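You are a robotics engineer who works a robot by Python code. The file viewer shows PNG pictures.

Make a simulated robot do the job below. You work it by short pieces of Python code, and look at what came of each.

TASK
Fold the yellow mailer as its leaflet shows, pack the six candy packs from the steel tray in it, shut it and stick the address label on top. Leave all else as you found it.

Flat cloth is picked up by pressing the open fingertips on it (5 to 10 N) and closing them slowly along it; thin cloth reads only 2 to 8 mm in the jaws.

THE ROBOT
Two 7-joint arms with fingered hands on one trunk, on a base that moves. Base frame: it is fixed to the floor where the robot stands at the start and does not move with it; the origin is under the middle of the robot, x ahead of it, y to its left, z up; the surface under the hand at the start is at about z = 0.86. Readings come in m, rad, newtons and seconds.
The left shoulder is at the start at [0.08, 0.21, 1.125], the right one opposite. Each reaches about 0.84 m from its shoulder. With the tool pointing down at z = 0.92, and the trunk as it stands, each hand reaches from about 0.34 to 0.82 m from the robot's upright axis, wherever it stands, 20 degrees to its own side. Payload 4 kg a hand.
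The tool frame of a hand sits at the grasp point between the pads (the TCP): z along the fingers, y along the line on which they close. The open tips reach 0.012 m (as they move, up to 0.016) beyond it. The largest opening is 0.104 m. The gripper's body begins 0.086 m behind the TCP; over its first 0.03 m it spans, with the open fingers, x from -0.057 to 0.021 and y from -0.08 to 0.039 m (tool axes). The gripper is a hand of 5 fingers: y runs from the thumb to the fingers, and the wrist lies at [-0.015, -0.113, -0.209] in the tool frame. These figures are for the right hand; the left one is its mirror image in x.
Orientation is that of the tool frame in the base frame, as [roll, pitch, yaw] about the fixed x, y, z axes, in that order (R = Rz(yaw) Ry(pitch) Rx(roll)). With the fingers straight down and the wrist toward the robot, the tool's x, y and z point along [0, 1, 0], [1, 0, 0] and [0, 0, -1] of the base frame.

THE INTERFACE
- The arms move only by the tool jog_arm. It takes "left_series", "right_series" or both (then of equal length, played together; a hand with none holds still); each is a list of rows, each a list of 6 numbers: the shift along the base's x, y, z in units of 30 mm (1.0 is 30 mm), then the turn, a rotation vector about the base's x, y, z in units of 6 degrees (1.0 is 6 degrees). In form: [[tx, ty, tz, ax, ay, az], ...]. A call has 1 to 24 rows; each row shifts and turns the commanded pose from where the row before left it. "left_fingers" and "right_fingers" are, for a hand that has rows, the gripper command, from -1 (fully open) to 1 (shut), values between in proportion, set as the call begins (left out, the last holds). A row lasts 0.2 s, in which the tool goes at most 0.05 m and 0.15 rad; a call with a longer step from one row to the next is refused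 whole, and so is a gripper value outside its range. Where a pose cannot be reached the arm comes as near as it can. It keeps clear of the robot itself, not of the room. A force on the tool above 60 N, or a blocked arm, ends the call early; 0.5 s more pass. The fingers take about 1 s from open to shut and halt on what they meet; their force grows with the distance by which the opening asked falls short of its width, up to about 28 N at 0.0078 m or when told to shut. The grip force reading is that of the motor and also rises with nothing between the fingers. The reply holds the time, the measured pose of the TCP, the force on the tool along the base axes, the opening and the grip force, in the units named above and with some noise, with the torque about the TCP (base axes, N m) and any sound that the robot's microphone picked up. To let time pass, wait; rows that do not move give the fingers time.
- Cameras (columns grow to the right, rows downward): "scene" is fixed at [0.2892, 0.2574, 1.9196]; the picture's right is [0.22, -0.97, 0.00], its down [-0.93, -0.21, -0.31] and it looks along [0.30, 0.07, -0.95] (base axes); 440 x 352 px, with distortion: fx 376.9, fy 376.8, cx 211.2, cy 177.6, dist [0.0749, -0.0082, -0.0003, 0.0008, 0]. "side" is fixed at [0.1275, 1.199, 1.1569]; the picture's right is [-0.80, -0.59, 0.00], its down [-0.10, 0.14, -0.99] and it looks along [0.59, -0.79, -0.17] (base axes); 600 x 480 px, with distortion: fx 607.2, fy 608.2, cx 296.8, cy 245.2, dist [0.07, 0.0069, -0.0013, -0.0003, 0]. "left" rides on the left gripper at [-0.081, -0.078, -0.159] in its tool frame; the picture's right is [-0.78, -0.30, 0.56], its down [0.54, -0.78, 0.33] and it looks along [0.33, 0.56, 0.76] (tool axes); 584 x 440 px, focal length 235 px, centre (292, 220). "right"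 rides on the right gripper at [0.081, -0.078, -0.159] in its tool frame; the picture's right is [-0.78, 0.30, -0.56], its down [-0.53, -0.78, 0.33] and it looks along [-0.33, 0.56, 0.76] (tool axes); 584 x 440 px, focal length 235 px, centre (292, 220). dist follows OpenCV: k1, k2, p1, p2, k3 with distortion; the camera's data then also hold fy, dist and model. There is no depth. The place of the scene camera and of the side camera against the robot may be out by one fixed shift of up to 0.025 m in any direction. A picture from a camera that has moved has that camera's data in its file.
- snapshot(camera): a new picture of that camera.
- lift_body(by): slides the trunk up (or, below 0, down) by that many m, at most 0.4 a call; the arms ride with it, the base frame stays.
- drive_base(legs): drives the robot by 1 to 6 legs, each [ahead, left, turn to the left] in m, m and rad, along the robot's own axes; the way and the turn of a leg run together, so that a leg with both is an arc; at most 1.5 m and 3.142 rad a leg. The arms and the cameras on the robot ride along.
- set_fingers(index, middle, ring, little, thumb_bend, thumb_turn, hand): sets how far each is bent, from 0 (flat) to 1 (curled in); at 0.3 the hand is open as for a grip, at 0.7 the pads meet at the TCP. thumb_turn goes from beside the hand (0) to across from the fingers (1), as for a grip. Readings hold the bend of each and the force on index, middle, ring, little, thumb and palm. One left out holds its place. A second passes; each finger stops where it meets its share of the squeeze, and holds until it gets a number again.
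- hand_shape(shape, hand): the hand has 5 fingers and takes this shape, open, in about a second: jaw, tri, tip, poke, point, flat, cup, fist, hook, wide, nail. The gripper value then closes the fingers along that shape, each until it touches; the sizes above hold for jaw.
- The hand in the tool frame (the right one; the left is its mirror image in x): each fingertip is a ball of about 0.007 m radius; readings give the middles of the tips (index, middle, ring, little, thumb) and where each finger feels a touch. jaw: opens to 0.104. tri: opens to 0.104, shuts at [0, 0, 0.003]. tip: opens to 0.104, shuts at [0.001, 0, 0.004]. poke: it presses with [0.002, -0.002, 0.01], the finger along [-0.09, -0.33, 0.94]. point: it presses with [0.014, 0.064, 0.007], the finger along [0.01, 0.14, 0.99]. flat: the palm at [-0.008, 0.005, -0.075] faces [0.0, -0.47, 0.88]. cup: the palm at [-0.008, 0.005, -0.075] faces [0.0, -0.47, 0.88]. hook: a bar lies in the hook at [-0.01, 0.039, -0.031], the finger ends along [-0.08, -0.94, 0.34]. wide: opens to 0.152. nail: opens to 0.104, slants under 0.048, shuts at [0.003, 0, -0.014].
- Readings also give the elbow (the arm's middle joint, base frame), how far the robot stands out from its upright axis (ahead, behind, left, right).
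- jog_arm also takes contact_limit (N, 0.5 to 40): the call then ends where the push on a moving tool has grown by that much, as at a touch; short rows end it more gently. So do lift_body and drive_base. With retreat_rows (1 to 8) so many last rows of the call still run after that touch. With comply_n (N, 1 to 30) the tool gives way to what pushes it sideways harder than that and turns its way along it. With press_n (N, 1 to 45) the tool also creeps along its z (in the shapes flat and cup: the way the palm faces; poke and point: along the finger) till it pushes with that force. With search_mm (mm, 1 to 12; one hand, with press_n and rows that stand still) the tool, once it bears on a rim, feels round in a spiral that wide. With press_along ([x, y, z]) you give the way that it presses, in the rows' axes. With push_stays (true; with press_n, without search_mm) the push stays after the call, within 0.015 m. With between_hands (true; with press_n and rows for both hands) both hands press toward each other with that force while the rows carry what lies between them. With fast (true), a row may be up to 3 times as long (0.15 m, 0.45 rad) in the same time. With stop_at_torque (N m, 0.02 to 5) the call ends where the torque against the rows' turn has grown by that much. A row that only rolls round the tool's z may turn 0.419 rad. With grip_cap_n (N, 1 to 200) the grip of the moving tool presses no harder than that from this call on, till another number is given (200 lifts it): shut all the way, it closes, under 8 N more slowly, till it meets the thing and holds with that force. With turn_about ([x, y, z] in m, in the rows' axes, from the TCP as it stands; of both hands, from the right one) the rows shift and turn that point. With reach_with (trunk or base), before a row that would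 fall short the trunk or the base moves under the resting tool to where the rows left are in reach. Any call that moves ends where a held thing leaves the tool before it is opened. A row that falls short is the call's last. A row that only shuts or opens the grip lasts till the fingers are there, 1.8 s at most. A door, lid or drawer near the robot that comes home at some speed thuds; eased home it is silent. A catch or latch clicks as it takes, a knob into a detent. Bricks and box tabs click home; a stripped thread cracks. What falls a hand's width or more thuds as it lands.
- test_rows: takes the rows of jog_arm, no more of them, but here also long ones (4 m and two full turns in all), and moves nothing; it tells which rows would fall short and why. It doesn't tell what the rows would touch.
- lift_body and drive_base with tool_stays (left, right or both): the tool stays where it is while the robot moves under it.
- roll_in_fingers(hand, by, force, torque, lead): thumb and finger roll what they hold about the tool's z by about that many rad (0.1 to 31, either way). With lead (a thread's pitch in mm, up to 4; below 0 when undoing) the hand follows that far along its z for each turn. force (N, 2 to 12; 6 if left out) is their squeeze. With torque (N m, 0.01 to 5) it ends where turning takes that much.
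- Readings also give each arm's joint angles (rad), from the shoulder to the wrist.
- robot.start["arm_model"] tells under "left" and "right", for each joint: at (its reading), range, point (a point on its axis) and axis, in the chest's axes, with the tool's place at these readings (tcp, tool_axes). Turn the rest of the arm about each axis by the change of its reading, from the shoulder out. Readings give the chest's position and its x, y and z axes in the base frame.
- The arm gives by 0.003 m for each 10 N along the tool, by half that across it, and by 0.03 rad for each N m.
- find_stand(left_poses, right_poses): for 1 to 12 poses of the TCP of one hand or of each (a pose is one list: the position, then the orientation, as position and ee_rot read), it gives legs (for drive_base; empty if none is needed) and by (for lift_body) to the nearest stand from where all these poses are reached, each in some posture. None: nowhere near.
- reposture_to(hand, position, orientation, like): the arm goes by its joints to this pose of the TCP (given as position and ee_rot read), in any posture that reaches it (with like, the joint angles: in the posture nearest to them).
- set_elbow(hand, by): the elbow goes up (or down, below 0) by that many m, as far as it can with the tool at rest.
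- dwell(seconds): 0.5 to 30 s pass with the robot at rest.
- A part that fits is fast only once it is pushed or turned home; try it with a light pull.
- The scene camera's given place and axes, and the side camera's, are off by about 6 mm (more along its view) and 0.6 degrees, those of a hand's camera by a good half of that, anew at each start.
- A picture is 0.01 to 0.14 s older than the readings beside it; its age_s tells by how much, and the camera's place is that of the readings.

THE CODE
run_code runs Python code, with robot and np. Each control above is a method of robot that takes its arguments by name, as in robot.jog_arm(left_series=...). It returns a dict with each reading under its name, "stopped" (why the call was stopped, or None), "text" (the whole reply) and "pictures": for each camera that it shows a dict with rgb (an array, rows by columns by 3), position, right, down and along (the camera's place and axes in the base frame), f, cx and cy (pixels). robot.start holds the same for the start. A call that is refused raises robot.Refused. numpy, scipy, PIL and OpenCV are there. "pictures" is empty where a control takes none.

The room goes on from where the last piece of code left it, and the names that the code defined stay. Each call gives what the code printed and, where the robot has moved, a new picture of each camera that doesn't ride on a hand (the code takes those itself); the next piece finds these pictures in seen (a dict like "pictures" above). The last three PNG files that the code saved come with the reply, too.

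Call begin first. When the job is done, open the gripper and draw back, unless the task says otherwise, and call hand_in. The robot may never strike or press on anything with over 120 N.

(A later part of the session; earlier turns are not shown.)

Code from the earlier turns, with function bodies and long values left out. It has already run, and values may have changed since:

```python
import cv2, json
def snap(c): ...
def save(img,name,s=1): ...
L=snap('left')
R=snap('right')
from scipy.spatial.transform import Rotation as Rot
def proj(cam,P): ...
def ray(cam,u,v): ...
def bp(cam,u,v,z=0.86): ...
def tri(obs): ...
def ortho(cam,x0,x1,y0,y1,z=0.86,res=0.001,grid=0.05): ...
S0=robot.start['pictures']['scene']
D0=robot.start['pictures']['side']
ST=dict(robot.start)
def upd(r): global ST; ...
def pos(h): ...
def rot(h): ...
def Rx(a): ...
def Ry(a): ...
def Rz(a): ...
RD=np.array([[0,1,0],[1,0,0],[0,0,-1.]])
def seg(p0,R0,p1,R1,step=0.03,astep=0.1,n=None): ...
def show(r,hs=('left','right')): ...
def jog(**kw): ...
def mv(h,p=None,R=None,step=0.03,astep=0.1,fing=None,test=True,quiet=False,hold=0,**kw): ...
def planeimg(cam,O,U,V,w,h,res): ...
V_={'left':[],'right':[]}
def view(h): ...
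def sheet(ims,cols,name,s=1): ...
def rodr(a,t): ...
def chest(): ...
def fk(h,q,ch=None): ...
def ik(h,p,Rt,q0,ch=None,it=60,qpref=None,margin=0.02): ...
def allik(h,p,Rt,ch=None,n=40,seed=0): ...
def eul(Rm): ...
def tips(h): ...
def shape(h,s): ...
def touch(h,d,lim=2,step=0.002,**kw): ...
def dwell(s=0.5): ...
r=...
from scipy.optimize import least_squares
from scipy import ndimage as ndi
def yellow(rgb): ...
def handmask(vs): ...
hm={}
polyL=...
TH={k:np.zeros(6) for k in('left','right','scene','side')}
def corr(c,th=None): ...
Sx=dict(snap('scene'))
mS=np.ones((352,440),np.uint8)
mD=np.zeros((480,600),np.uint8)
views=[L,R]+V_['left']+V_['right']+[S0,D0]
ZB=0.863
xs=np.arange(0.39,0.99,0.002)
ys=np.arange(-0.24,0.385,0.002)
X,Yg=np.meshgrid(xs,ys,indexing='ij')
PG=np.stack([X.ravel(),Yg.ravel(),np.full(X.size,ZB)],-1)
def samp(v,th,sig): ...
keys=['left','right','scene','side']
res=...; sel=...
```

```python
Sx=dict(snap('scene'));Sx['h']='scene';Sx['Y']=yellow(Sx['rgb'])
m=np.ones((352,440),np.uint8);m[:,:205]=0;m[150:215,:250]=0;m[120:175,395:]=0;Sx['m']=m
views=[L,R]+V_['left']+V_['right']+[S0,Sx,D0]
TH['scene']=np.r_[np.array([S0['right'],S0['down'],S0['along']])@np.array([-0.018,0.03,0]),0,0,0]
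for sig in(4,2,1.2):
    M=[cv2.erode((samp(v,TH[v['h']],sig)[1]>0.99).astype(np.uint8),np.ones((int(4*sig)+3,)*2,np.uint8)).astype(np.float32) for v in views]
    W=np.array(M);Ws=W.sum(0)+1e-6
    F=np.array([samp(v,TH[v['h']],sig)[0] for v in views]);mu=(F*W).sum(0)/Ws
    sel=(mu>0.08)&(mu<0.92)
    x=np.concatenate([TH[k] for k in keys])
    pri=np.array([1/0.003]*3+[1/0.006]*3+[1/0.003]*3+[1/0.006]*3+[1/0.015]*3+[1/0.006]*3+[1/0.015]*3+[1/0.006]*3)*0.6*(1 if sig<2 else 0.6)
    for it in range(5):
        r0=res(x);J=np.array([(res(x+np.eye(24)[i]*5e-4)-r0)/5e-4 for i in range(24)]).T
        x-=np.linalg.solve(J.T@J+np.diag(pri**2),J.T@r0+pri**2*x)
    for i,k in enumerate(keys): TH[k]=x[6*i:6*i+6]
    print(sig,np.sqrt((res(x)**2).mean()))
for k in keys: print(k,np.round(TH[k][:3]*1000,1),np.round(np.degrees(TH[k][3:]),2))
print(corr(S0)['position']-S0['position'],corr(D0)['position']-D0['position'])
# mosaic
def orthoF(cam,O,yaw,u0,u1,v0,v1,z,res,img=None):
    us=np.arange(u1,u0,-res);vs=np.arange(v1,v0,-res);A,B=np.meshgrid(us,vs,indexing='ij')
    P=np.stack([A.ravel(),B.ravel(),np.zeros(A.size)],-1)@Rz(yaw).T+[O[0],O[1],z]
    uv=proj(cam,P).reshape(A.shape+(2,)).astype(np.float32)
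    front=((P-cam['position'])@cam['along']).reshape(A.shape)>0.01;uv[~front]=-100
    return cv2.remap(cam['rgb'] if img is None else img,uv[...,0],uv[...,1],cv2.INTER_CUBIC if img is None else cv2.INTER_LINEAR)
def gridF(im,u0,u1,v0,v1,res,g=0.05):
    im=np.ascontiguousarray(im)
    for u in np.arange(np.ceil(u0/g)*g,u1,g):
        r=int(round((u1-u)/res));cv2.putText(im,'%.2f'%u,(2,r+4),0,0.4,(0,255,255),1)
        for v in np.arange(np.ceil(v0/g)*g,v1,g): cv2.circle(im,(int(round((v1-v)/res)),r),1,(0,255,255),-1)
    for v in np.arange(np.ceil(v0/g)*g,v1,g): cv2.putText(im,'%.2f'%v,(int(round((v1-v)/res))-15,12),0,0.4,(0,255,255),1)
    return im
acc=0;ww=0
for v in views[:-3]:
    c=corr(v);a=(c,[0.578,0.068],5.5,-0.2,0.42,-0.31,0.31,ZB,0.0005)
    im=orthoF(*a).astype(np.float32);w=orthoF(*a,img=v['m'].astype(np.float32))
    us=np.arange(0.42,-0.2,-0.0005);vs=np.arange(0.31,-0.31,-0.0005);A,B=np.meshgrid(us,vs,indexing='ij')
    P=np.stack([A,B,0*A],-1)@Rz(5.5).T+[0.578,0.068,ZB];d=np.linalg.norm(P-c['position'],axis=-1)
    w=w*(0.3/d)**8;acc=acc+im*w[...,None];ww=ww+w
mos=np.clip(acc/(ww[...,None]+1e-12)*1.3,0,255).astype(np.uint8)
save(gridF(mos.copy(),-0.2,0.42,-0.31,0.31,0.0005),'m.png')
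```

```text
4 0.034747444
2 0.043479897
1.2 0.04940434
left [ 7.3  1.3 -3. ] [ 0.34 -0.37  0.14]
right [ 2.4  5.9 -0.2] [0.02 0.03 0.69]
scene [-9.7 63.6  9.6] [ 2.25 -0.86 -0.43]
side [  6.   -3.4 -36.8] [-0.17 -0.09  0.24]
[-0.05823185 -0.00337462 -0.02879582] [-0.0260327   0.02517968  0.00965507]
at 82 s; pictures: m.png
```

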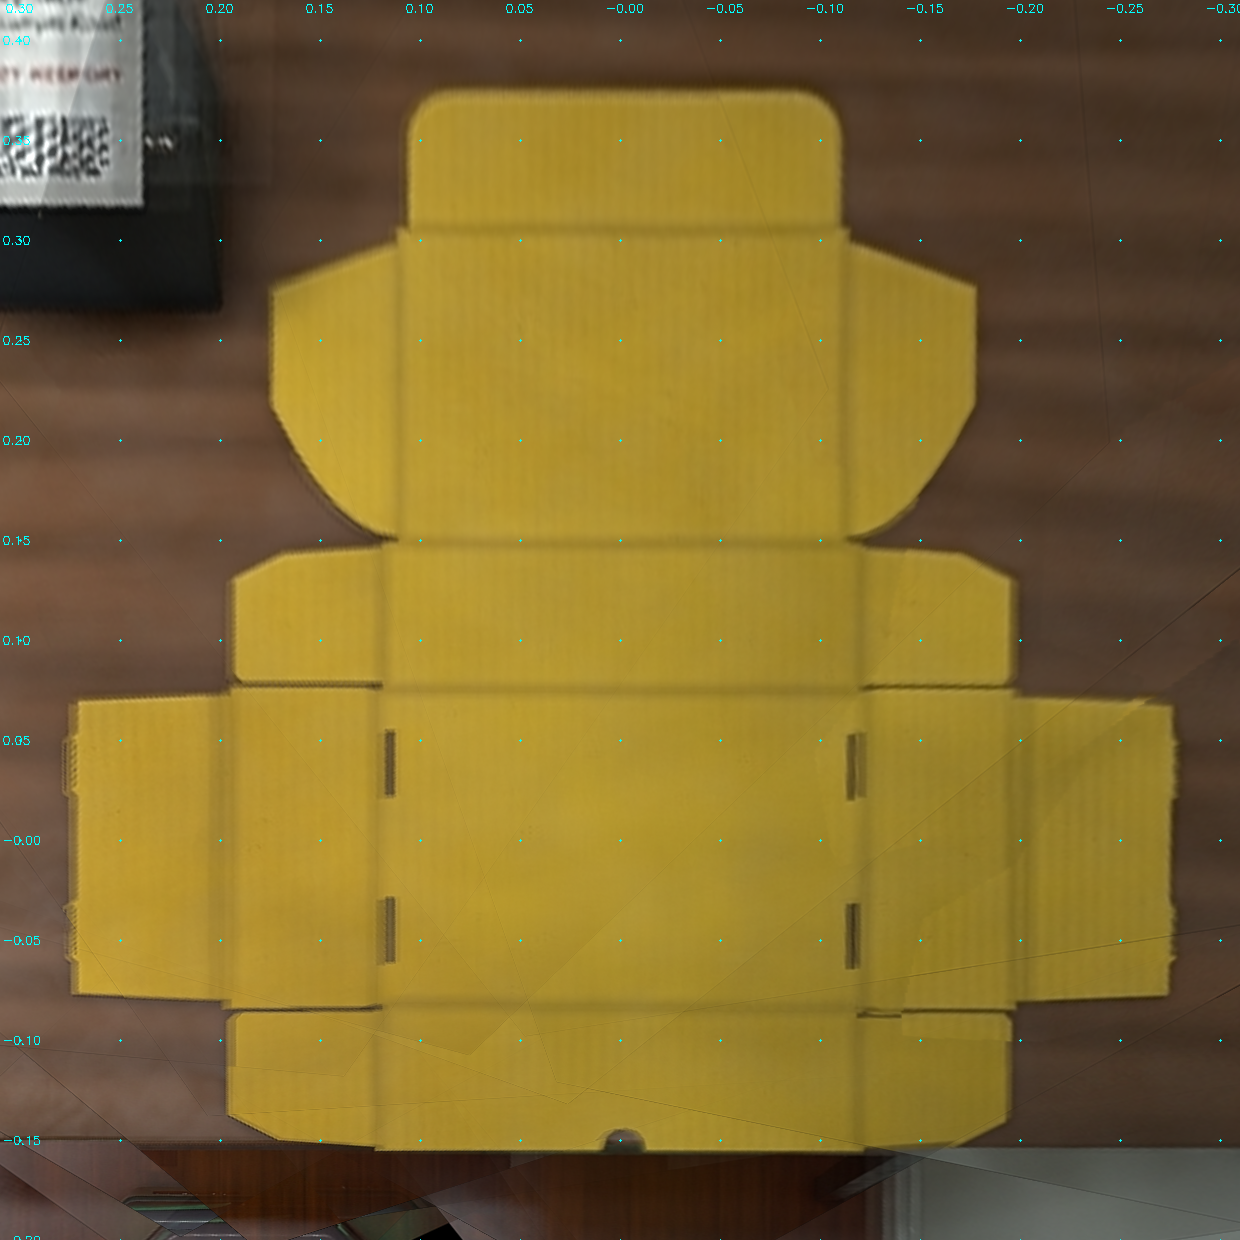

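```python
mv('right',[0.58,0.02,1.02],Rz(5)@RD,quiet=True)
mv('left',[0.55,0.50,1.03],Rz(5)@RD,quiet=True)
def setf(h,**k): return upd(robot.set_fingers(hand=h,**k))
FT={}
shape('left','jaw')
for b in [0,0.1,0.2,0.3,0.4,0.5,0.6,0.7,0.8,0.9,1.0]:
    setf('left',index=b,middle=b,ring=b,little=b,thumb_bend=0,thumb_turn=0.0)
    FT[b]=np.array(ST['left_fingertips']);print(b,ST['left_bend'],ST['left_fingertips'])
setf('left',index=0,middle=0,ring=0,little=0)
TT={}
for tt in(0,0.5,1):
  for b in(0,0.3,0.6,0.9):
    setf('left',thumb_bend=b,thumb_turn=tt);TT[tt,b]=ST['left_fingertips'][4];print(tt,b,ST['left_bend'][4:],TT[tt,b])
ims=[]
for s in('jaw','wide','point','poke','hook','flat','nail','cup'):
    shape('left',s);print(s,ST['left_bend'],ST['left_fingertips'])
    c=snap('side');ims.append(c['rgb'][20:280,200:560])
sheet(ims,4,'h.png',1)
```

```text
0 [0.24, 0.06, 0.0, 0.15, 0.01, 0.76] [[-0.0095, 0.0673, -0.0013], [0.0095, 0.0989, -0.0139], [0.0323, 0.0971, -0.0242], [0.0494, 0.0673, -0.0271], [-0.0423, -0.079, -0.0152]]
0.1 [0.12, 0.1, 0.1, 0.11, 0.03, 0.35] [[-0.009, 0.0816, -0.0098], [0.0115, 0.0923, -0.0082], [0.0311, 0.0871, -0.013], [0.0492, 0.0687, -0.0275], [-0.0846, -0.067, -0.0439]]
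0.2 [0.2, 0.2, 0.2, 0.19, 0.0, 0.03] [[-0.0072, 0.0733, -0.0042], [0.0112, 0.0755, 0.0012], [0.0288, 0.0743, -0.0053], [0.0465, 0.0637, -0.0242], [-0.1074, -0.0466, -0.0886]]
0.3 [0.3, 0.3, 0.3, 0.29, 0.0, 0.01] [[-0.0059, 0.0582, 0.0025], [0.0115, 0.0591, 0.0041], [0.0281, 0.0581, 0.0004], [0.0435, 0.0567, -0.0188], [-0.1073, -0.0465, -0.0905]]
0.4 [0.39, 0.4, 0.4, 0.41, 0.0, 0.01] [[-0.0056, 0.0463, 0.0034], [0.0112, 0.0457, 0.0045], [0.0271, 0.0467, 0.0002], [0.0427, 0.0461, -0.0136], [-0.1073, -0.0465, -0.0905]]
0.5 [0.49, 0.5, 0.5, 0.4, 0.0, 0.01] [[-0.0056, 0.0324, 0.0038], [0.0106, 0.0332, 0.0046], [0.0272, 0.0341, -0.0004], [0.0455, 0.0459, -0.0131], [-0.1073, -0.0465, -0.0905]]
0.6 [0.6, 0.6, 0.6, 0.46, 0.0, 0.01] [[-0.0065, 0.0202, 0.0036], [0.0109, 0.0203, 0.0037], [0.0271, 0.0204, -0.0004], [0.0485, 0.0395, -0.0115], [-0.1073, -0.0465, -0.0905]]
0.7 [0.7, 0.7, 0.7, 0.54, 0.0, 0.01] [[-0.0056, 0.0072, 0.0042], [0.011, 0.007, 0.0044], [0.0271, 0.0078, -0.0001], [0.0411, 0.0257, -0.009], [-0.1073, -0.0465, -0.0905]]
0.8 [0.78, 0.8, 0.8, 0.61, 0.0, 0.01] [[-0.005, -0.0084, -0.0096], [0.0103, -0.0092, -0.0158], [0.0255, -0.0103, -0.0192], [0.0409, 0.0164, -0.0095], [-0.1073, -0.0465, -0.0905]]
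0.9 [0.86, 0.9, 0.9, 0.68, 0.0, 0.01] [[-0.0042, -0.0157, -0.0276], [0.0095, -0.014, -0.0382], [0.0244, -0.0173, -0.0432], [0.0418, 0.0079, -0.0097], [-0.1073, -0.0465, -0.0905]]
1.0 [0.94, 1.0, 1.0, 0.73, 0.0, 0.01] [[-0.0044, -0.0133, -0.0487], [0.01, -0.0081, -0.0576], [0.0244, -0.0095, -0.0619], [0.0397, -0.0024, -0.013], [-0.1073, -0.0465, -0.0905]]
0 0 [0.0, 0.01] [-0.1073, -0.0465, -0.0905]
0 0.3 [0.34, 0.03] [-0.1078, -0.0277, -0.0799]
0 0.6 [0.4, 0.11] [-0.096, 0.0058, -0.0677]
0 0.9 [0.97, 0.23] [-0.0604, 0.0382, -0.0529]
0.5 0 [0.18, 0.43] [-0.0737, -0.0626, -0.0273]
0.5 0.3 [0.3, 0.5] [-0.0719, -0.0553, -0.0208]
0.5 0.6 [0.32, 0.44] [-0.0676, -0.0363, -0.0139]
0.5 0.9 [0.95, 0.28] [-0.0458, 0.0216, -0.0231]
1 0 [0.07, 0.48] [-0.0685, -0.0708, -0.0261]
1 0.3 [0.32, 0.97] [-0.0038, -0.0592, 0.0024]
1 0.6 [0.32, 1.0] [0.0034, -0.0373, 0.0055]
1 0.9 [0.8, 0.89] [-0.0032, 0.0091, -0.0014]
jaw [0.31, 0.3, 0.3, 0.32, 0.31, 0.97] [[-0.0065, 0.0565, 0.0024], [0.0113, 0.0591, 0.0043], [0.0271, 0.0592, 0.0003], [0.0429, 0.0551, -0.0171], [-0.0008, -0.0583, 0.0026]]
wide [0.15, 0.18, 0.14, 0.01, 0.0, 1.0] [[-0.0061, 0.0827, -0.0138], [0.0111, 0.0785, -0.01], [0.0268, 0.0823, -0.0147], [0.0457, 0.0763, -0.0356], [0.0005, -0.0832, -0.0138]]
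point [0.28, 0.96, 0.98, 0.97, 0.98, 0.61] [[-0.0136, 0.0641, 0.0001], [0.009, -0.0083, -0.052], [0.0253, -0.0094, -0.0598], [0.037, -0.0103, -0.0612], [-0.0176, 0.0315, -0.0259]]
poke [0.62, 0.9, 0.93, 0.92, 0.0, 0.1] [[0.0005, 0.0117, 0.0055], [0.0088, -0.0036, -0.0417], [0.0248, -0.0065, -0.0519], [0.0394, -0.0092, -0.055], [-0.0353, 0.0398, -0.0306]]
hook [0.58, 0.52, 0.54, 0.63, 0.75, 0.17] [[-0.0082, 0.034, -0.0144], [0.0096, 0.0387, -0.0092], [0.0274, 0.0353, -0.0136], [0.0471, 0.0255, -0.029], [-0.0494, 0.0489, -0.0424]]
flat [0.03, 0.02, 0.04, 0.1, 0.32, 0.05] [[-0.012, 0.094, -0.0236], [0.011, 0.1029, -0.0163], [0.0321, 0.0928, -0.0188], [0.0534, 0.0699, -0.0307], [-0.0419, 0.0559, -0.047]]
nail [0.3, 0.9, 0.93, 0.92, 0.32, 0.86] [[-0.0003, 0.0604, 0.0013], [0.0083, -0.0027, -0.0423], [0.0252, -0.0066, -0.051], [0.0384, -0.0079, -0.0568], [-0.0108, -0.0526, 0.0035]]
cup [0.01, 0.0, 0.04, 0.07, 0.34, 0.29] [[-0.0184, 0.095, -0.0223], [0.01, 0.1087, -0.021], [0.0367, 0.0931, -0.0201], [0.0655, 0.069, -0.0313], [-0.0576, 0.0357, -0.0314]]
at 127 s; pictures: scene, side, h.png
```

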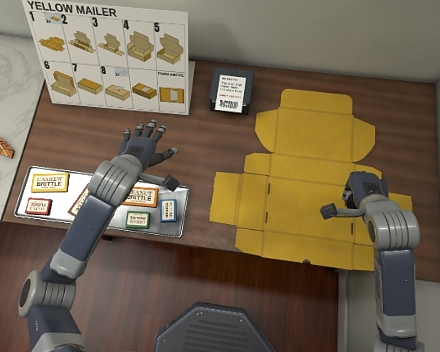

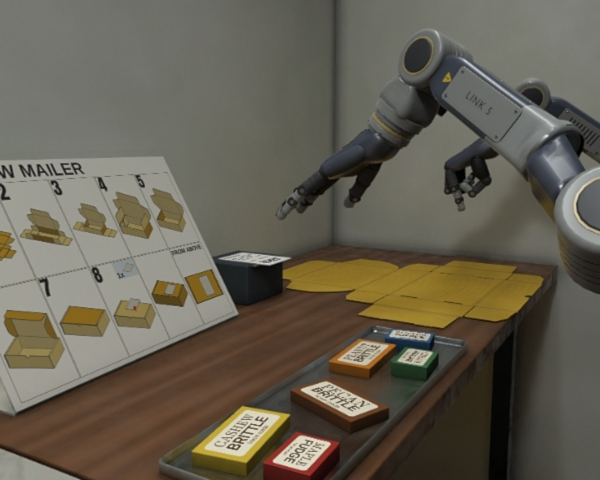

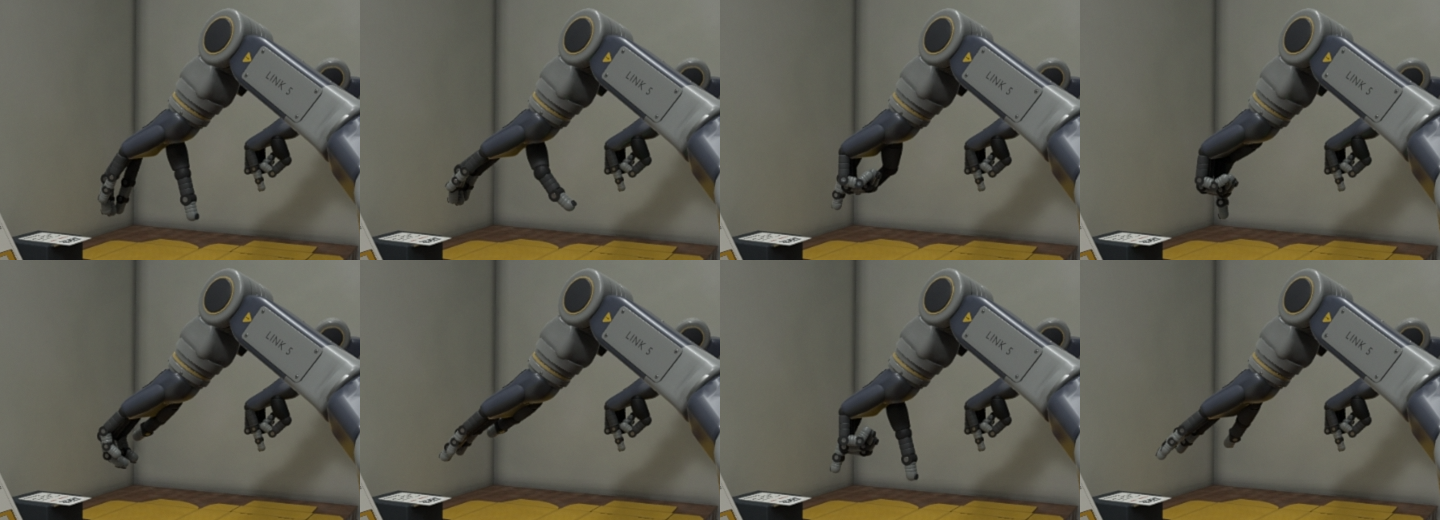

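```python
WO=np.array([0.574,0.0665,0.0]);WY=5.6;RW=Rz(WY)
def W(u,v=None,z=None):
    p=np.array(u,float) if v is None else np.array([u,v,z],float)
    return p@RW.T+WO
def toW(p): return (np.array(p)-WO)@RW
def ori(yaw=0,pitch=0,roll=0):
    # pitch>0: fingers swing toward tool +y (forward); roll about the (pitched) forward axis
    return RW@Rz(yaw)@Rx(roll)@Ry(-pitch)@RD
def base():
    x,y,a=ST['robot x, y, heading'];p=toW([x,y,0]);return np.array([p[0],p[1],np.degrees(a)-WY])
def drive(u,v,yaw=0,**kw):
    b=base();d=Rz(-b[2])@np.array([u-b[0],v-b[1],0])
    r=upd(robot.drive_base(legs=[[float(d[0]),float(d[1]),float(np.radians(yaw-b[2]))]],**kw));print('base',np.round(base(),3),r['stopped']);return r
def st(hs=('left','right'),r=None):
    for h in hs:
        F=ST.get(h+'_ft_force')
        print(' ',h,'tcpW',np.round(toW(pos(h)),4),'F',np.round(np.array(F)@RW,1),'ff',ST[h+'_finger forces'],'w',ST[h+'_gripper_width'],'elbW',np.round(toW(ST[h+'_elbow']),2),'q',np.round(ST[h+'_joint angles'],2))
def tipsW(h): return toW(tips(h))
shape('left','jaw');shape('right','jaw')
mv('right',W(-0.05,0.02,1.02),ori(20,0),quiet=True)
print(base())
drive(-0.62,0.11)
st()
for h in('left','right'): print(np.round(tipsW(h),4))
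```

```text
[-0.54120483  0.2078041  -0.15690095]
base [-0.621  0.113 -0.214] None
  left tcpW [-0.0612  0.3359  1.0296] F [0.  0.3 0.3] ff [0.0, 0.1, 0.1, 0.1, 0.0, 0.0] w 0.1014 elbW [-0.39  0.49  1.07] q [ 0.75  0.87 -0.96  1.7   0.53 -1.53  0.42]
  right tcpW [-0.1278 -0.0763  1.0188] F [-0.2  0.1 -0.2] ff [0.0, 0.1, 0.0, 0.0, 0.0, 0.1] w 0.1021 elbW [-0.43 -0.23  1.03] q [ 0.8   0.65 -0.89  1.92  0.61 -1.6   0.06]
[[-2.6000e-03  3.2940e-01  1.0280e+00]
 [-1.7000e-03  3.4600e-01  1.0257e+00]
 [-7.0000e-04  3.6330e-01  1.0293e+00]
 [-3.3000e-03  3.7860e-01  1.0493e+00]
 [-1.2140e-01  3.3610e-01  1.0273e+00]]
[[-0.0753 -0.0503  1.0157]
 [-0.0688 -0.0674  1.015 ]
 [-0.0632 -0.0816  1.0184]
 [-0.0601 -0.0975  1.0376]
 [-0.1829 -0.0968  1.0176]]
at 132 s; pictures: scene, side
```

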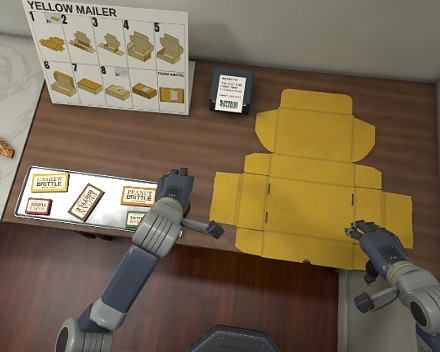

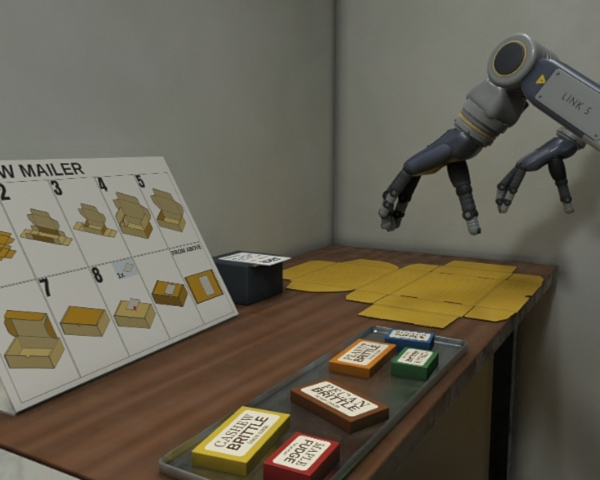

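```python
# mailer model
def mirror(pl): return [(a,-b) for a,b in pl]
PAN={'base':(None,None,[(-.079,-.122),(-.079,.122),(.079,.122),(.079,-.122)]),
'F':('base',((-.079,0),(0,1)),[(-.079,-.12),(-.079,.12),(-.151,.12),(-.151,-.12)]),
'B':('base',((.079,0),(0,-1)),[(.079,-.12),(.079,.12),(.152,.12),(.152,-.12)]),
'lid':('B',((.152,0),(0,-1)),[(.152,-.112),(.152,.112),(.309,.112),(.309,-.112)]),
'tuck':('lid',((.309,0),(0,-1)),[(.309,-.108),(.309,.108),(.365,.108),(.379,.094),(.379,-.094),(.365,-.108)])}
for s,n in((1,'L'),(-1,'R')):
    f=(lambda p:p) if s==1 else mirror
    PAN['eF'+n]=('F',((0,s*.119),(s,0)),f([(-.082,.119),(-.082,.196),(-.133,.196),(-.146,.171),(-.149,.119)]))
    PAN['eB'+n]=('B',((0,s*.119),(s,0)),f([(.082,.119),(.082,.196),(.133,.196),(.146,.171),(.149,.119)]))
    PAN['d'+n]=('lid',((0,s*.112),(s,0)),f([(.155,.112),(.163,.138),(.187,.158),(.222,.176),(.28,.176),(.303,.112)]))
    PAN['S'+n]=('base',((0,s*.123),(s,0)),f([(-.08,.123),(-.08,.196),(.08,.196),(.08,.123)]))
    PAN['T'+n]=('S'+n,((0,s*.196),(s,0)),f([(-.076,.196),(-.076,.204),(.076,.204),(.076,.196)]))
    PAN['I'+n]=('T'+n,((0,s*.204),(s,0)),f([(-.076,.204),(-.073,.274),(.073,.274),(.076,.204)]))
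BOX=dict(u=0,v=0,yaw=0,z=0.8618,**{k:0 for k in PAN if k!='base'})
def ptf(k,B=None):
    B=B or BOX
    if k=='base': return Rz(B['yaw']),np.array([B['u'],B['v'],B['z']])
    par,(o,a),_=PAN[k];Rp,tp=ptf(par,B);o=np.r_[o,0];Ri=rodr(np.r_[a,0.],np.radians(B[k]))
    return Rp@Ri,tp+Rp@(o-Ri@o)
def ppt(k,p,B=None):
    Rk,tk=ptf(k,B);p=np.array(p,float)
    if p.shape[-1]==2: p=np.concatenate([p,np.zeros(p.shape[:-1]+(1,))],-1)
    return p@Rk.T+tk
def cam(k):
    c=dict(snap(k));c['h']=k
    if k in('left','right'): c['tp']=pos(k);c['tR']=rot(k)
    return corr(c)
def overlay(c,B=None,s=2,crop=None,ks=None,pts=None,lines=True):
    im=cv2.resize(c['rgb'],None,fx=s,fy=s,interpolation=cv2.INTER_CUBIC)
    im=np.clip(im*1.25,0,255).astype(np.uint8)
    for k in (ks or PAN) if lines else []:
        P=ppt(k,PAN[k][2],B);P=np.r_[P,P[:1]]
        Q=np.concatenate([np.linspace(P[i],P[i+1],6) for i in range(len(P)-1)]);Q=W(Q)
        if ((Q-c['position'])@c['along']).min()<0.02: continue
        uv=(proj(c,Q)+0.5)*s-0.5
        cv2.polylines(im,[np.round(uv*4).astype(np.int32)],False,(0,255,255),1,cv2.LINE_AA,2)
    if pts is not None:
        for uv in (proj(c,W(pts))+0.5)*s-0.5: cv2.circle(im,(int(uv[0]),int(uv[1])),3,(255,0,255),1)
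    if crop: im=im[int(crop[1]*s):int(crop[3]*s),int(crop[0]*s):int(crop[2]*s)]
    return im
def hcat(ims):
    H=max(i.shape[0] for i in ims);return np.concatenate([np.pad(i,((0,H-i.shape[0]),(0,0),(0,0))) for i in ims],1)
def look(hands=('left','right'),lines=True,s=1.3):
    global C
    C={k:cam(k) for k in('scene','side')+tuple(hands)}
    save(hcat([overlay(C['scene'],s=3,crop=(190,80,440,320),lines=lines),overlay(C['side'],s=2.5,crop=(280,120,600,370),lines=lines)]),'a.png')
    if hands: save(hcat([overlay(C[k],s=s,lines=lines) for k in hands]),'b.png')
def elbchk():
    e=toW(ST['right_elbow'])
    if e[1]<-0.265: print('!! right elbow near wall',np.round(e,3))
r=mv('right',W(0.0,-0.03,0.95),ori(55,0),quiet=True);elbchk()
r=mv('right',W(0.0,-0.03,0.885),quiet=True);elbchk()
r=touch('right',[0,0,-0.02],lim=2);print(r['stopped'])
r=jog(right_series=[[0]*6]*5,press_n=6);st(('right',))
d=RW@np.array([-0.05,0.025,0])
r=jog(right_series=[list(d/12/0.03)+[0,0,0]]*12+[[0]*6]*2,press_n=6,push_stays=True);print(r['stopped']);st(('right',));print(tipsW('right'))
BOX.update(u=-0.05,v=0.025)
look()
```

```text
stopped in row 9 (right hand): the force on the tool changed by as much as was asked; the commanded pose now lies on the row's line, as far along as the tool got
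  right tcpW [ 8.000e-04 -2.920e-02  8.739e-01] F [-1.6 -0.7  4.7] ff [0.0, 5.6, 0.1, 0.0, 0.1, 0.0] w 0.1018 elbW [-0.35 -0.2   1.07] q [ 0.43  0.85 -0.84  0.91  1.08 -1.1  -0.89]
None
  right tcpW [-0.0484 -0.0045  0.8737] F [ 2.3 -0.9  6.7] ff [0.0, 6.5, 0.0, 0.0, 0.1, 0.0] w 0.1021 elbW [-0.39 -0.2   1.04] q [ 0.52  0.7  -0.89  1.2   0.94 -1.14 -0.74]
[[-0.01995762  0.04677129  0.87149039]
 [-0.00486026  0.03641294  0.87115232]
 [ 0.00775979  0.02784608  0.87487301]
 [ 0.01883805  0.01645721  0.8943439 ]
 [-0.08278766 -0.05311498  0.87119383]]
at 143 s; pictures: scene, side, a.png, b.png
```

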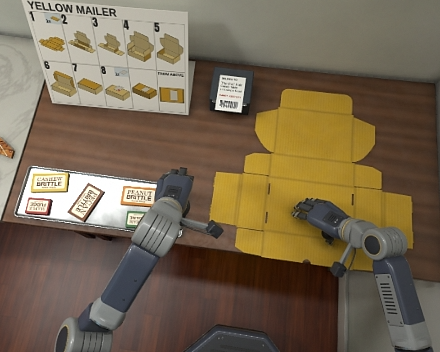

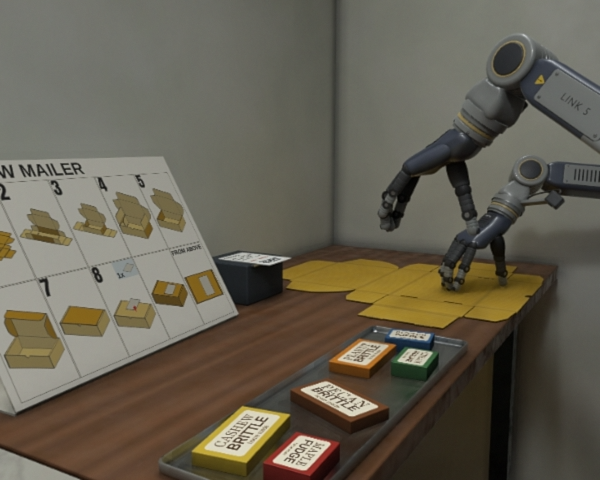

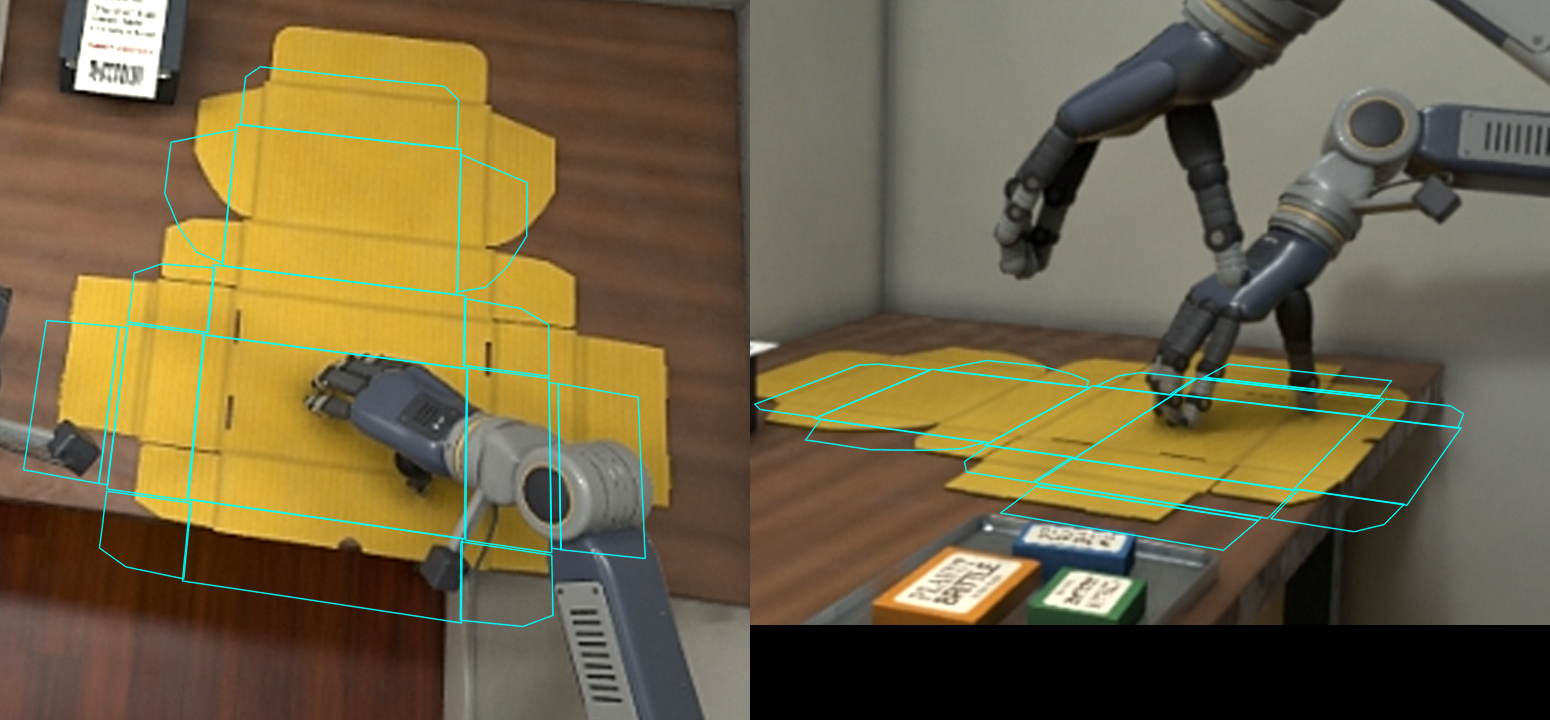

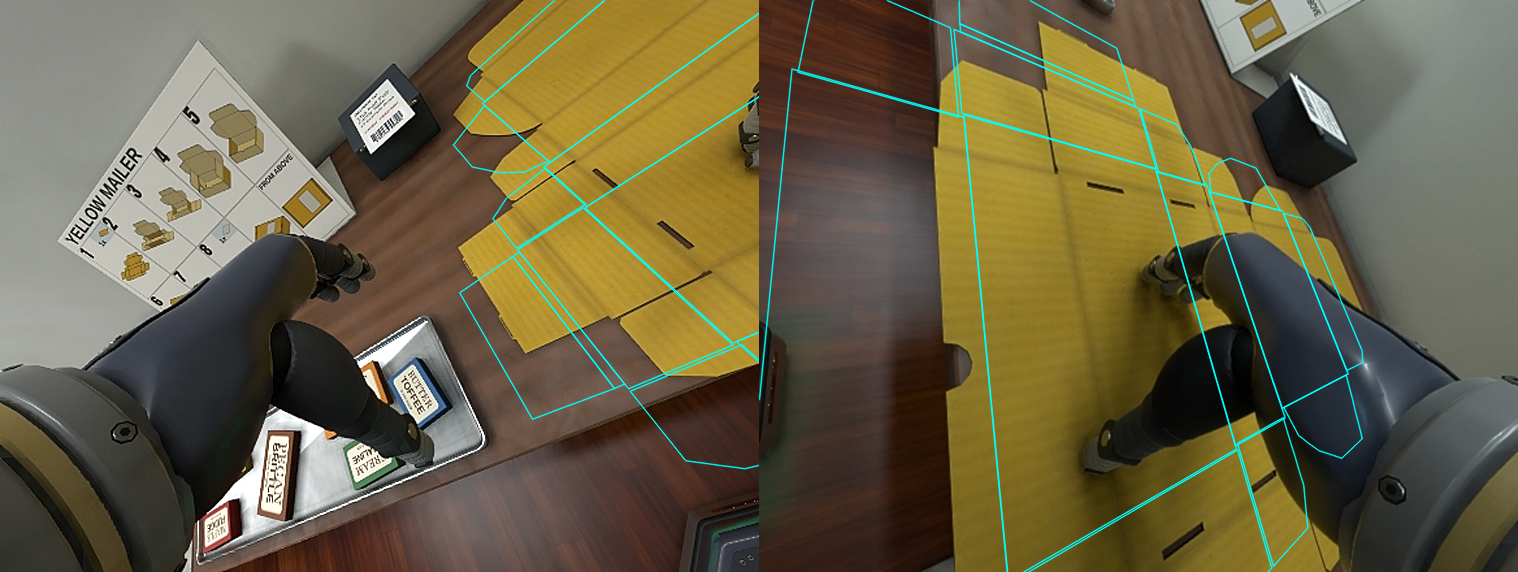

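```python
BOX.update(u=0,v=0)
mv('right',pos('right')+[0,0,0.04],quiet=True)
shape('right','wide');dwell(0.8)
r=mv('right',W(0.0,-0.015,0.90),ori(60,0),quiet=True);elbchk();print(np.round(tipsW('right'),4))
r=mv('right',W(0.0,-0.015,0.873),quiet=True)
r=touch('right',[0,0,-0.025],lim=2);print(r['stopped'])
r=jog(right_series=[[0]*6]*5,press_n=8);st(('right',));print(r.get('right_touch'))
d=RW@np.array([-0.02,0.01,0])
r=jog(right_series=[list(d/8/0.03)+[0,0,0]]*8,press_n=8,push_stays=True);print(r['stopped']);st(('right',));print(tipsW('right'),r.get('right_touch'))
look(('right',))
```

```text
[[ 0.0356  0.0578  0.9162]
 [ 0.0505  0.0503  0.9129]
 [ 0.0646  0.0422  0.9182]
 [ 0.0781  0.0294  0.9384]
 [-0.0423 -0.0878  0.9159]]
stopped in row 11 (right hand): the force on the tool changed by as much as was asked; the commanded pose now lies on the row's line, as far along as the tool got
  right tcpW [ 0.0009 -0.0134  0.8541] F [-1.5 -1.1  8.4] ff [0.0, 6.6, 0.1, 0.0, 1.8, 0.0] w 0.152 elbW [-0.34 -0.19  1.07] q [ 0.35  0.86 -0.78  0.79  1.12 -1.1  -1.02]
[None, [-0.01, 0.0885, -0.0068], None, None, [0.0004, -0.0838, -0.0089]]
None
  right tcpW [-0.0163 -0.0043  0.8547] F [ 3.8 -1.3  9.8] ff [0.0, 6.6, 0.0, 0.0, 2.2, 0.0] w 0.152 elbW [-0.36 -0.19  1.05] q [ 0.39  0.8  -0.81  0.92  1.06 -1.11 -0.96]
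[[ 0.0203544   0.06892049  0.87134245]
 [ 0.03558873  0.06247343  0.86972674]
 [ 0.04923465  0.05314495  0.87345746]
 [ 0.06241465  0.03994917  0.89363589]
 [-0.05972025 -0.07688108  0.86889669]] [None, [-0.0093, 0.0892, -0.007], None, None, [0.0007, -0.0842, -0.009]]
at 153 s; pictures: scene, side, a.png, b.png
```

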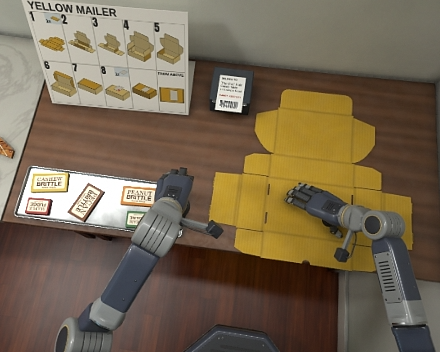

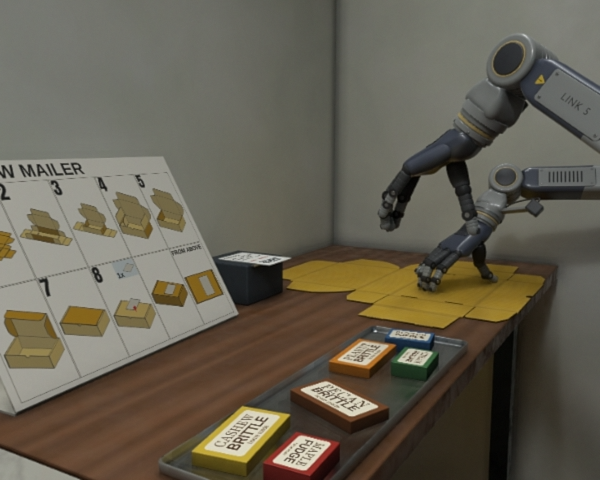

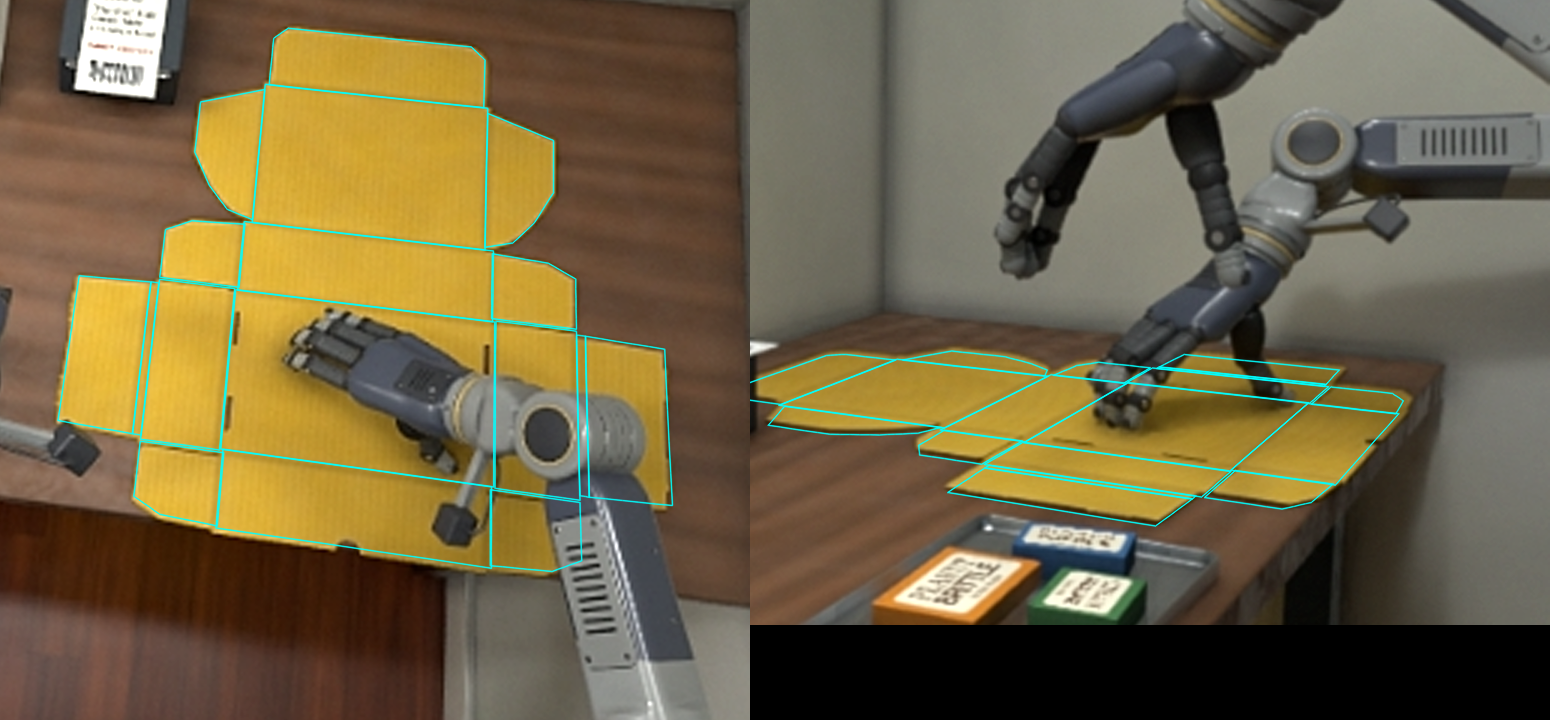

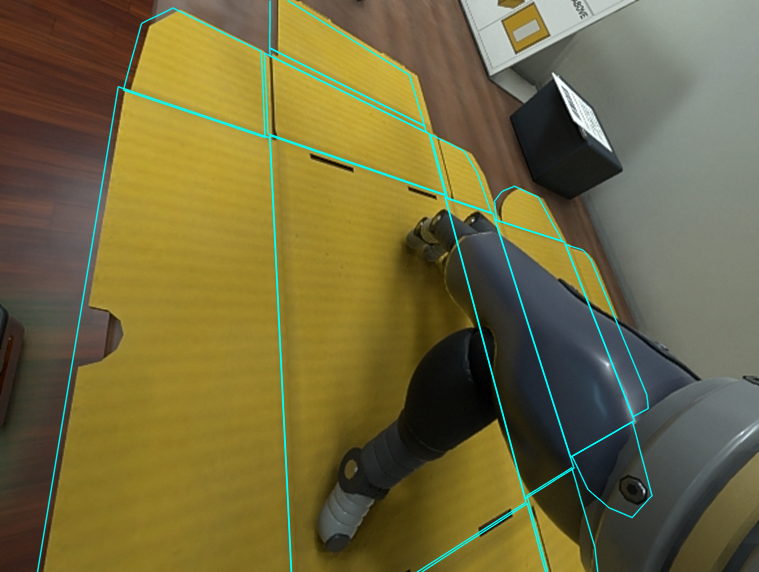

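```python
def tcp_for(h,tipW,Rt,loc): return W(tipW)-Rt@np.array(loc)
mv('right',pos('right')+[0,0,0.02],quiet=True)
loc=np.array(ST['right_fingertips'][4]);Rt=ori(50,10)
r=mv('right',tcp_for('right',[-0.0,-0.03,0.89],Rt,loc),Rt,quiet=True);elbchk();print(np.round(tipsW('right'),4))
r=touch('right',[0,0,-0.028],lim=2);print(r['stopped'])
r=jog(right_series=[[0]*6]*5,press_n=6,press_along=[0,0,-1]);st(('right',));print(r.get('right_touch'))
d=RW@np.array([-0.02,0.01,0])
for i in range(2):
    r=jog(right_series=[list(d/12/0.03)+[0,0,0]]*6,press_n=6,press_along=[0,0,-1],push_stays=True);print(r['stopped']);st(('right',));print(tipsW('right')[4],r.get('right_touch'))
look(())
```

```text
[[ 0.1026  0.0983  0.9206]
 [ 0.1155  0.0887  0.9185]
 [ 0.1283  0.0778  0.9228]
 [ 0.1372  0.0602  0.9419]
 [ 0.003  -0.0308  0.8915]]
stopped in row 14 (right hand): the force on the tool changed by as much as was asked; the commanded pose now lies on the row's line, as far along as the tool got
  right tcpW [0.057  0.0343 0.8674] F [-0.3 -0.5  6.4] ff [0.0, 0.0, 0.0, 0.0, 6.0, 0.1] w 0.1519 elbW [-0.33 -0.15  1.08] q [ 0.19  0.9  -0.66  0.64  1.15 -0.87 -0.97]
[None, None, None, None, [-0.0005, -0.0847, -0.0088]]
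None
  right tcpW [0.0482 0.0392 0.8666] F [ 1.6 -0.6  6. ] ff [0.1, 0.0, 0.0, 0.1, 5.9, 0.1] w 0.152 elbW [-0.33 -0.16  1.07] q [ 0.21  0.87 -0.67  0.7   1.12 -0.88 -0.94]
[-0.00472219 -0.0277352   0.86839187] [None, None, None, None, [-0.0006, -0.0854, -0.0101]]
None
  right tcpW [0.0384 0.0446 0.8675] F [ 2.1 -0.5  5.8] ff [0.1, 0.0, 0.1, 0.0, 5.1, 0.0] w 0.152 elbW [-0.34 -0.16  1.06] q [ 0.22  0.83 -0.69  0.78  1.09 -0.88 -0.89]
[-0.0157358  -0.02127906  0.86918526] [None, None, None, None, [0.0002, -0.0849, -0.0102]]
at 162 s; pictures: scene, side, a.png
```

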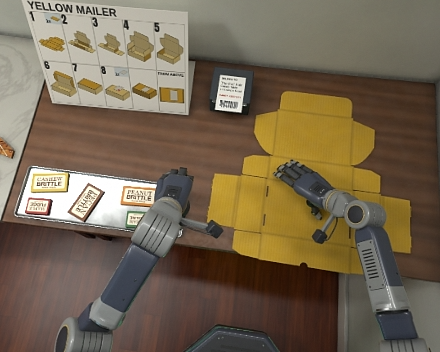

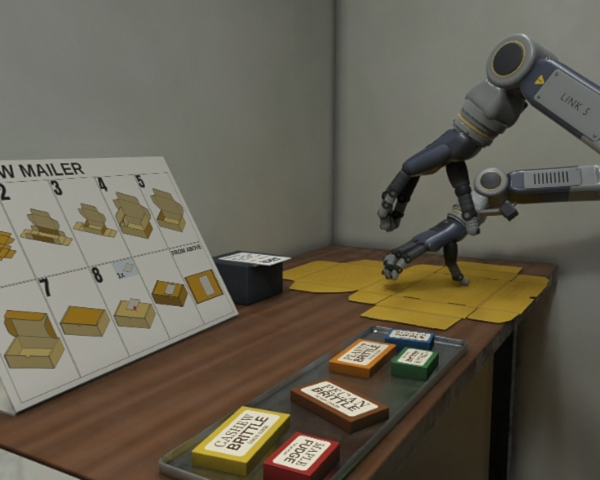

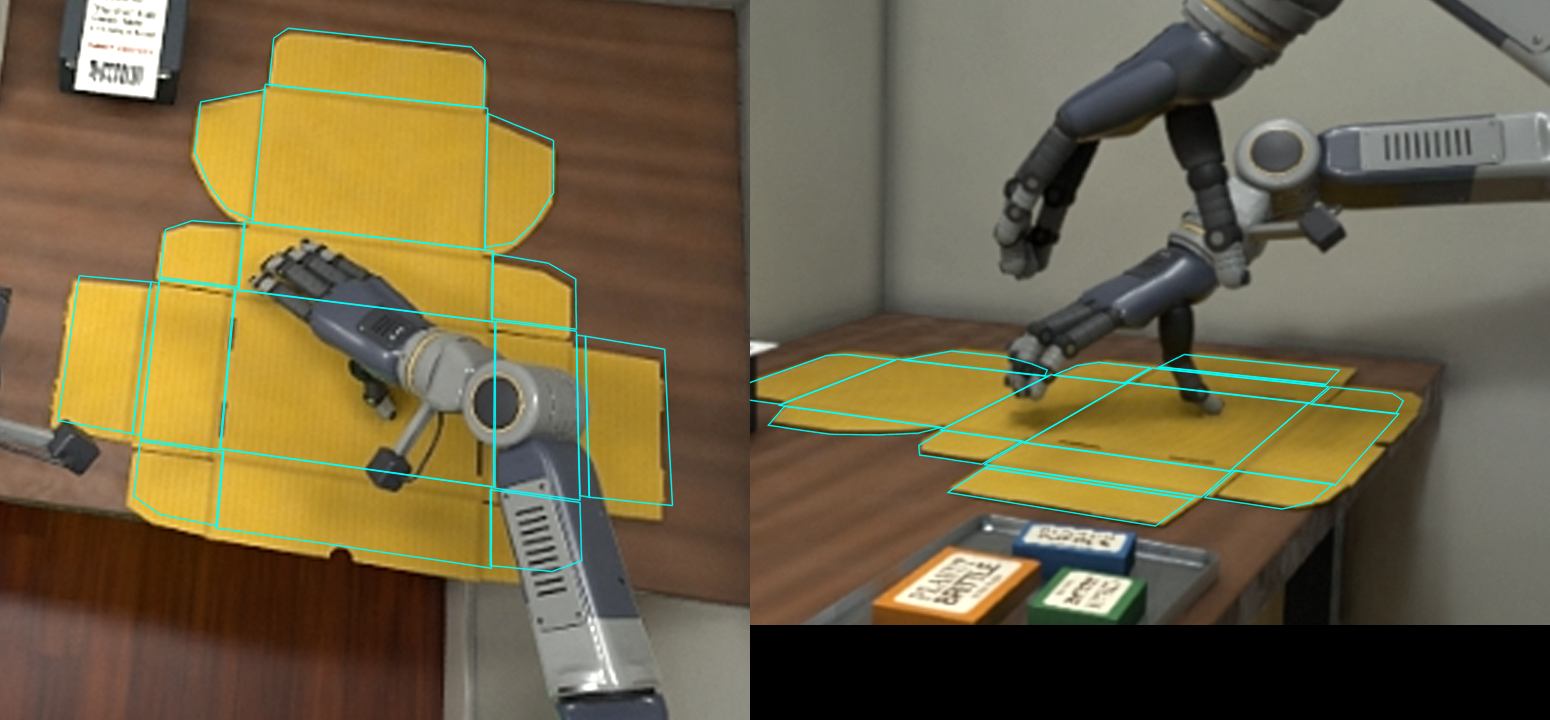

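```python
from matplotlib.path import Path as MPath
def edgepts(B,ks=None,sp=0.008):
    out=[]
    for k in ks or PAN:
        P=np.array(PAN[k][2]);P=np.r_[P,P[:1]]
        for i in range(len(P)-1):
            n=max(2,int(np.linalg.norm(P[i+1]-P[i])/sp))
            for t in (np.arange(n)+0.5)/n: out.append((k,P[i]*(1-t)+P[i+1]*t))
    return out
def evalpts(ep,B):
    ks=np.array([k for k,_ in ep]);pp=np.array([p for _,p in ep]);o=np.zeros((len(ep),3))
    for k in set(ks): o[ks==k]=ppt(k,pp[ks==k],B)
    return o
def visible(P,c,B):
    cp=toW(c['position']);vis=np.ones(len(P),bool)
    for k in PAN:
        Rk,tk=ptf(k,B);a=(cp-tk)@Rk;b=(P-tk)@Rk
        t=a[2]/(a[2]-b[:,2]+1e-12);q=a+t[:,None]*(b-a)
        hit=(t>0)&((1-t)*np.linalg.norm(b-a,axis=1)>0.012)&MPath(PAN[k][2]).contains_points(q[:,:2])
        vis&=~hit
    return vis
def edgeDT(c):
    im=cv2.resize(c['rgb'],None,fx=2,fy=2,interpolation=cv2.INTER_CUBIC)
    im=cv2.GaussianBlur(im,(0,0),1.2)
    y=yellow(im);near=cv2.dilate((y>0.5).astype(np.uint8),np.ones((7,7),np.uint8))
    e=cv2.Canny(im,14,30)*near
    return ndi.distance_transform_edt(e==0)/2
def fit(keys,cams=None,ks=None,B=None,scales=(4,2,1),verbose=True,tie=None):
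    B=B or BOX;cams=cams or list(C.values());DT=[edgeDT(c) for c in cams];ep=edgepts(B,ks)
    sc=np.array([0.002 if k in('u','v','z') else (0.5 if k=='yaw' else 2) for k in keys])
    for s in scales:
        P=evalpts(ep,B);sel=[]
        for c in cams:
            uv=proj(c,W(P));H,Wd=c['rgb'].shape[:2]
            ok=visible(P,c,B)&(uv[:,0]>3)&(uv[:,0]<Wd-4)&(uv[:,1]>3)&(uv[:,1]<H-4)&((W(P)-c['position'])@c['along']>0.03)
            yy=cv2.dilate((yellow(c['rgb'])>0.5).astype(np.uint8),np.ones((4*s+3,)*2,np.uint8))
            ok[ok]&=yy[uv[ok,1].astype(int),uv[ok,0].astype(int)]>0
            sel.append(ok)
        x0=np.array([B[k] for k in keys],float)
        def f(x):
            b=dict(B);b.update(zip(keys,x0+x*sc));P=W(evalpts(ep,b));o=[]
            for c,d,ok in zip(cams,DT,sel):
                uv=(proj(c,P[ok])+0.5)*2-0.5
                o.append(ndi.map_coordinates(d,[uv[:,1],uv[:,0]],order=1,mode='nearest'))
            return np.concatenate(o+[x*0.1])
        def jac(x):
            return np.array([(f(x+e*0.3)-f(x-e*0.3))/0.6 for e in np.eye(len(x))]).T
        o=least_squares(f,np.zeros(len(keys)),jac=jac,loss='cauchy',f_scale=s,max_nfev=25)
        B.update(zip(keys,[float(a) for a in x0+o.x*sc]))
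    if verbose: print({k:round(B[k],4 if k in 'uvz' else 1) for k in keys},'med px',round(float(np.median(o.fun)),2))
def redraw(hands=None,s=1.3,lines=True):
    hands=[k for k in('left','right') if k in C] if hands is None else hands
    save(hcat([overlay(C['scene'],s=3,crop=(190,80,440,320),lines=lines),overlay(C['side'],s=2.5,crop=(280,120,600,370),lines=lines)]),'a.png')
    if hands: save(hcat([overlay(C[k],s=s,lines=lines) for k in hands]),'b.png')
mv('right',pos('right')+[0,0,0.08],quiet=True)
shape('right','poke');shape('left','poke')
mv('right',W(0.05,-0.15,0.98),ori(0,0),quiet=True);elbchk()
mv('left',W(0.05,0.23,0.98),ori(-10,0),quiet=True)
BOX.update(u=-0.008,v=0.005,yaw=-0.8)
look();fit(['u','v','yaw']);redraw();st();print(ST['left_fingertips'],ST['right_fingertips'])
```

```text
Traceback (most recent call last):
  File "code19", line 2, in <module>
    from matplotlib.path import Path as MPath
ModuleNotFoundError: No module named 'matplotlib'
at 162 s; pictures: none, as the robot has not moved
```

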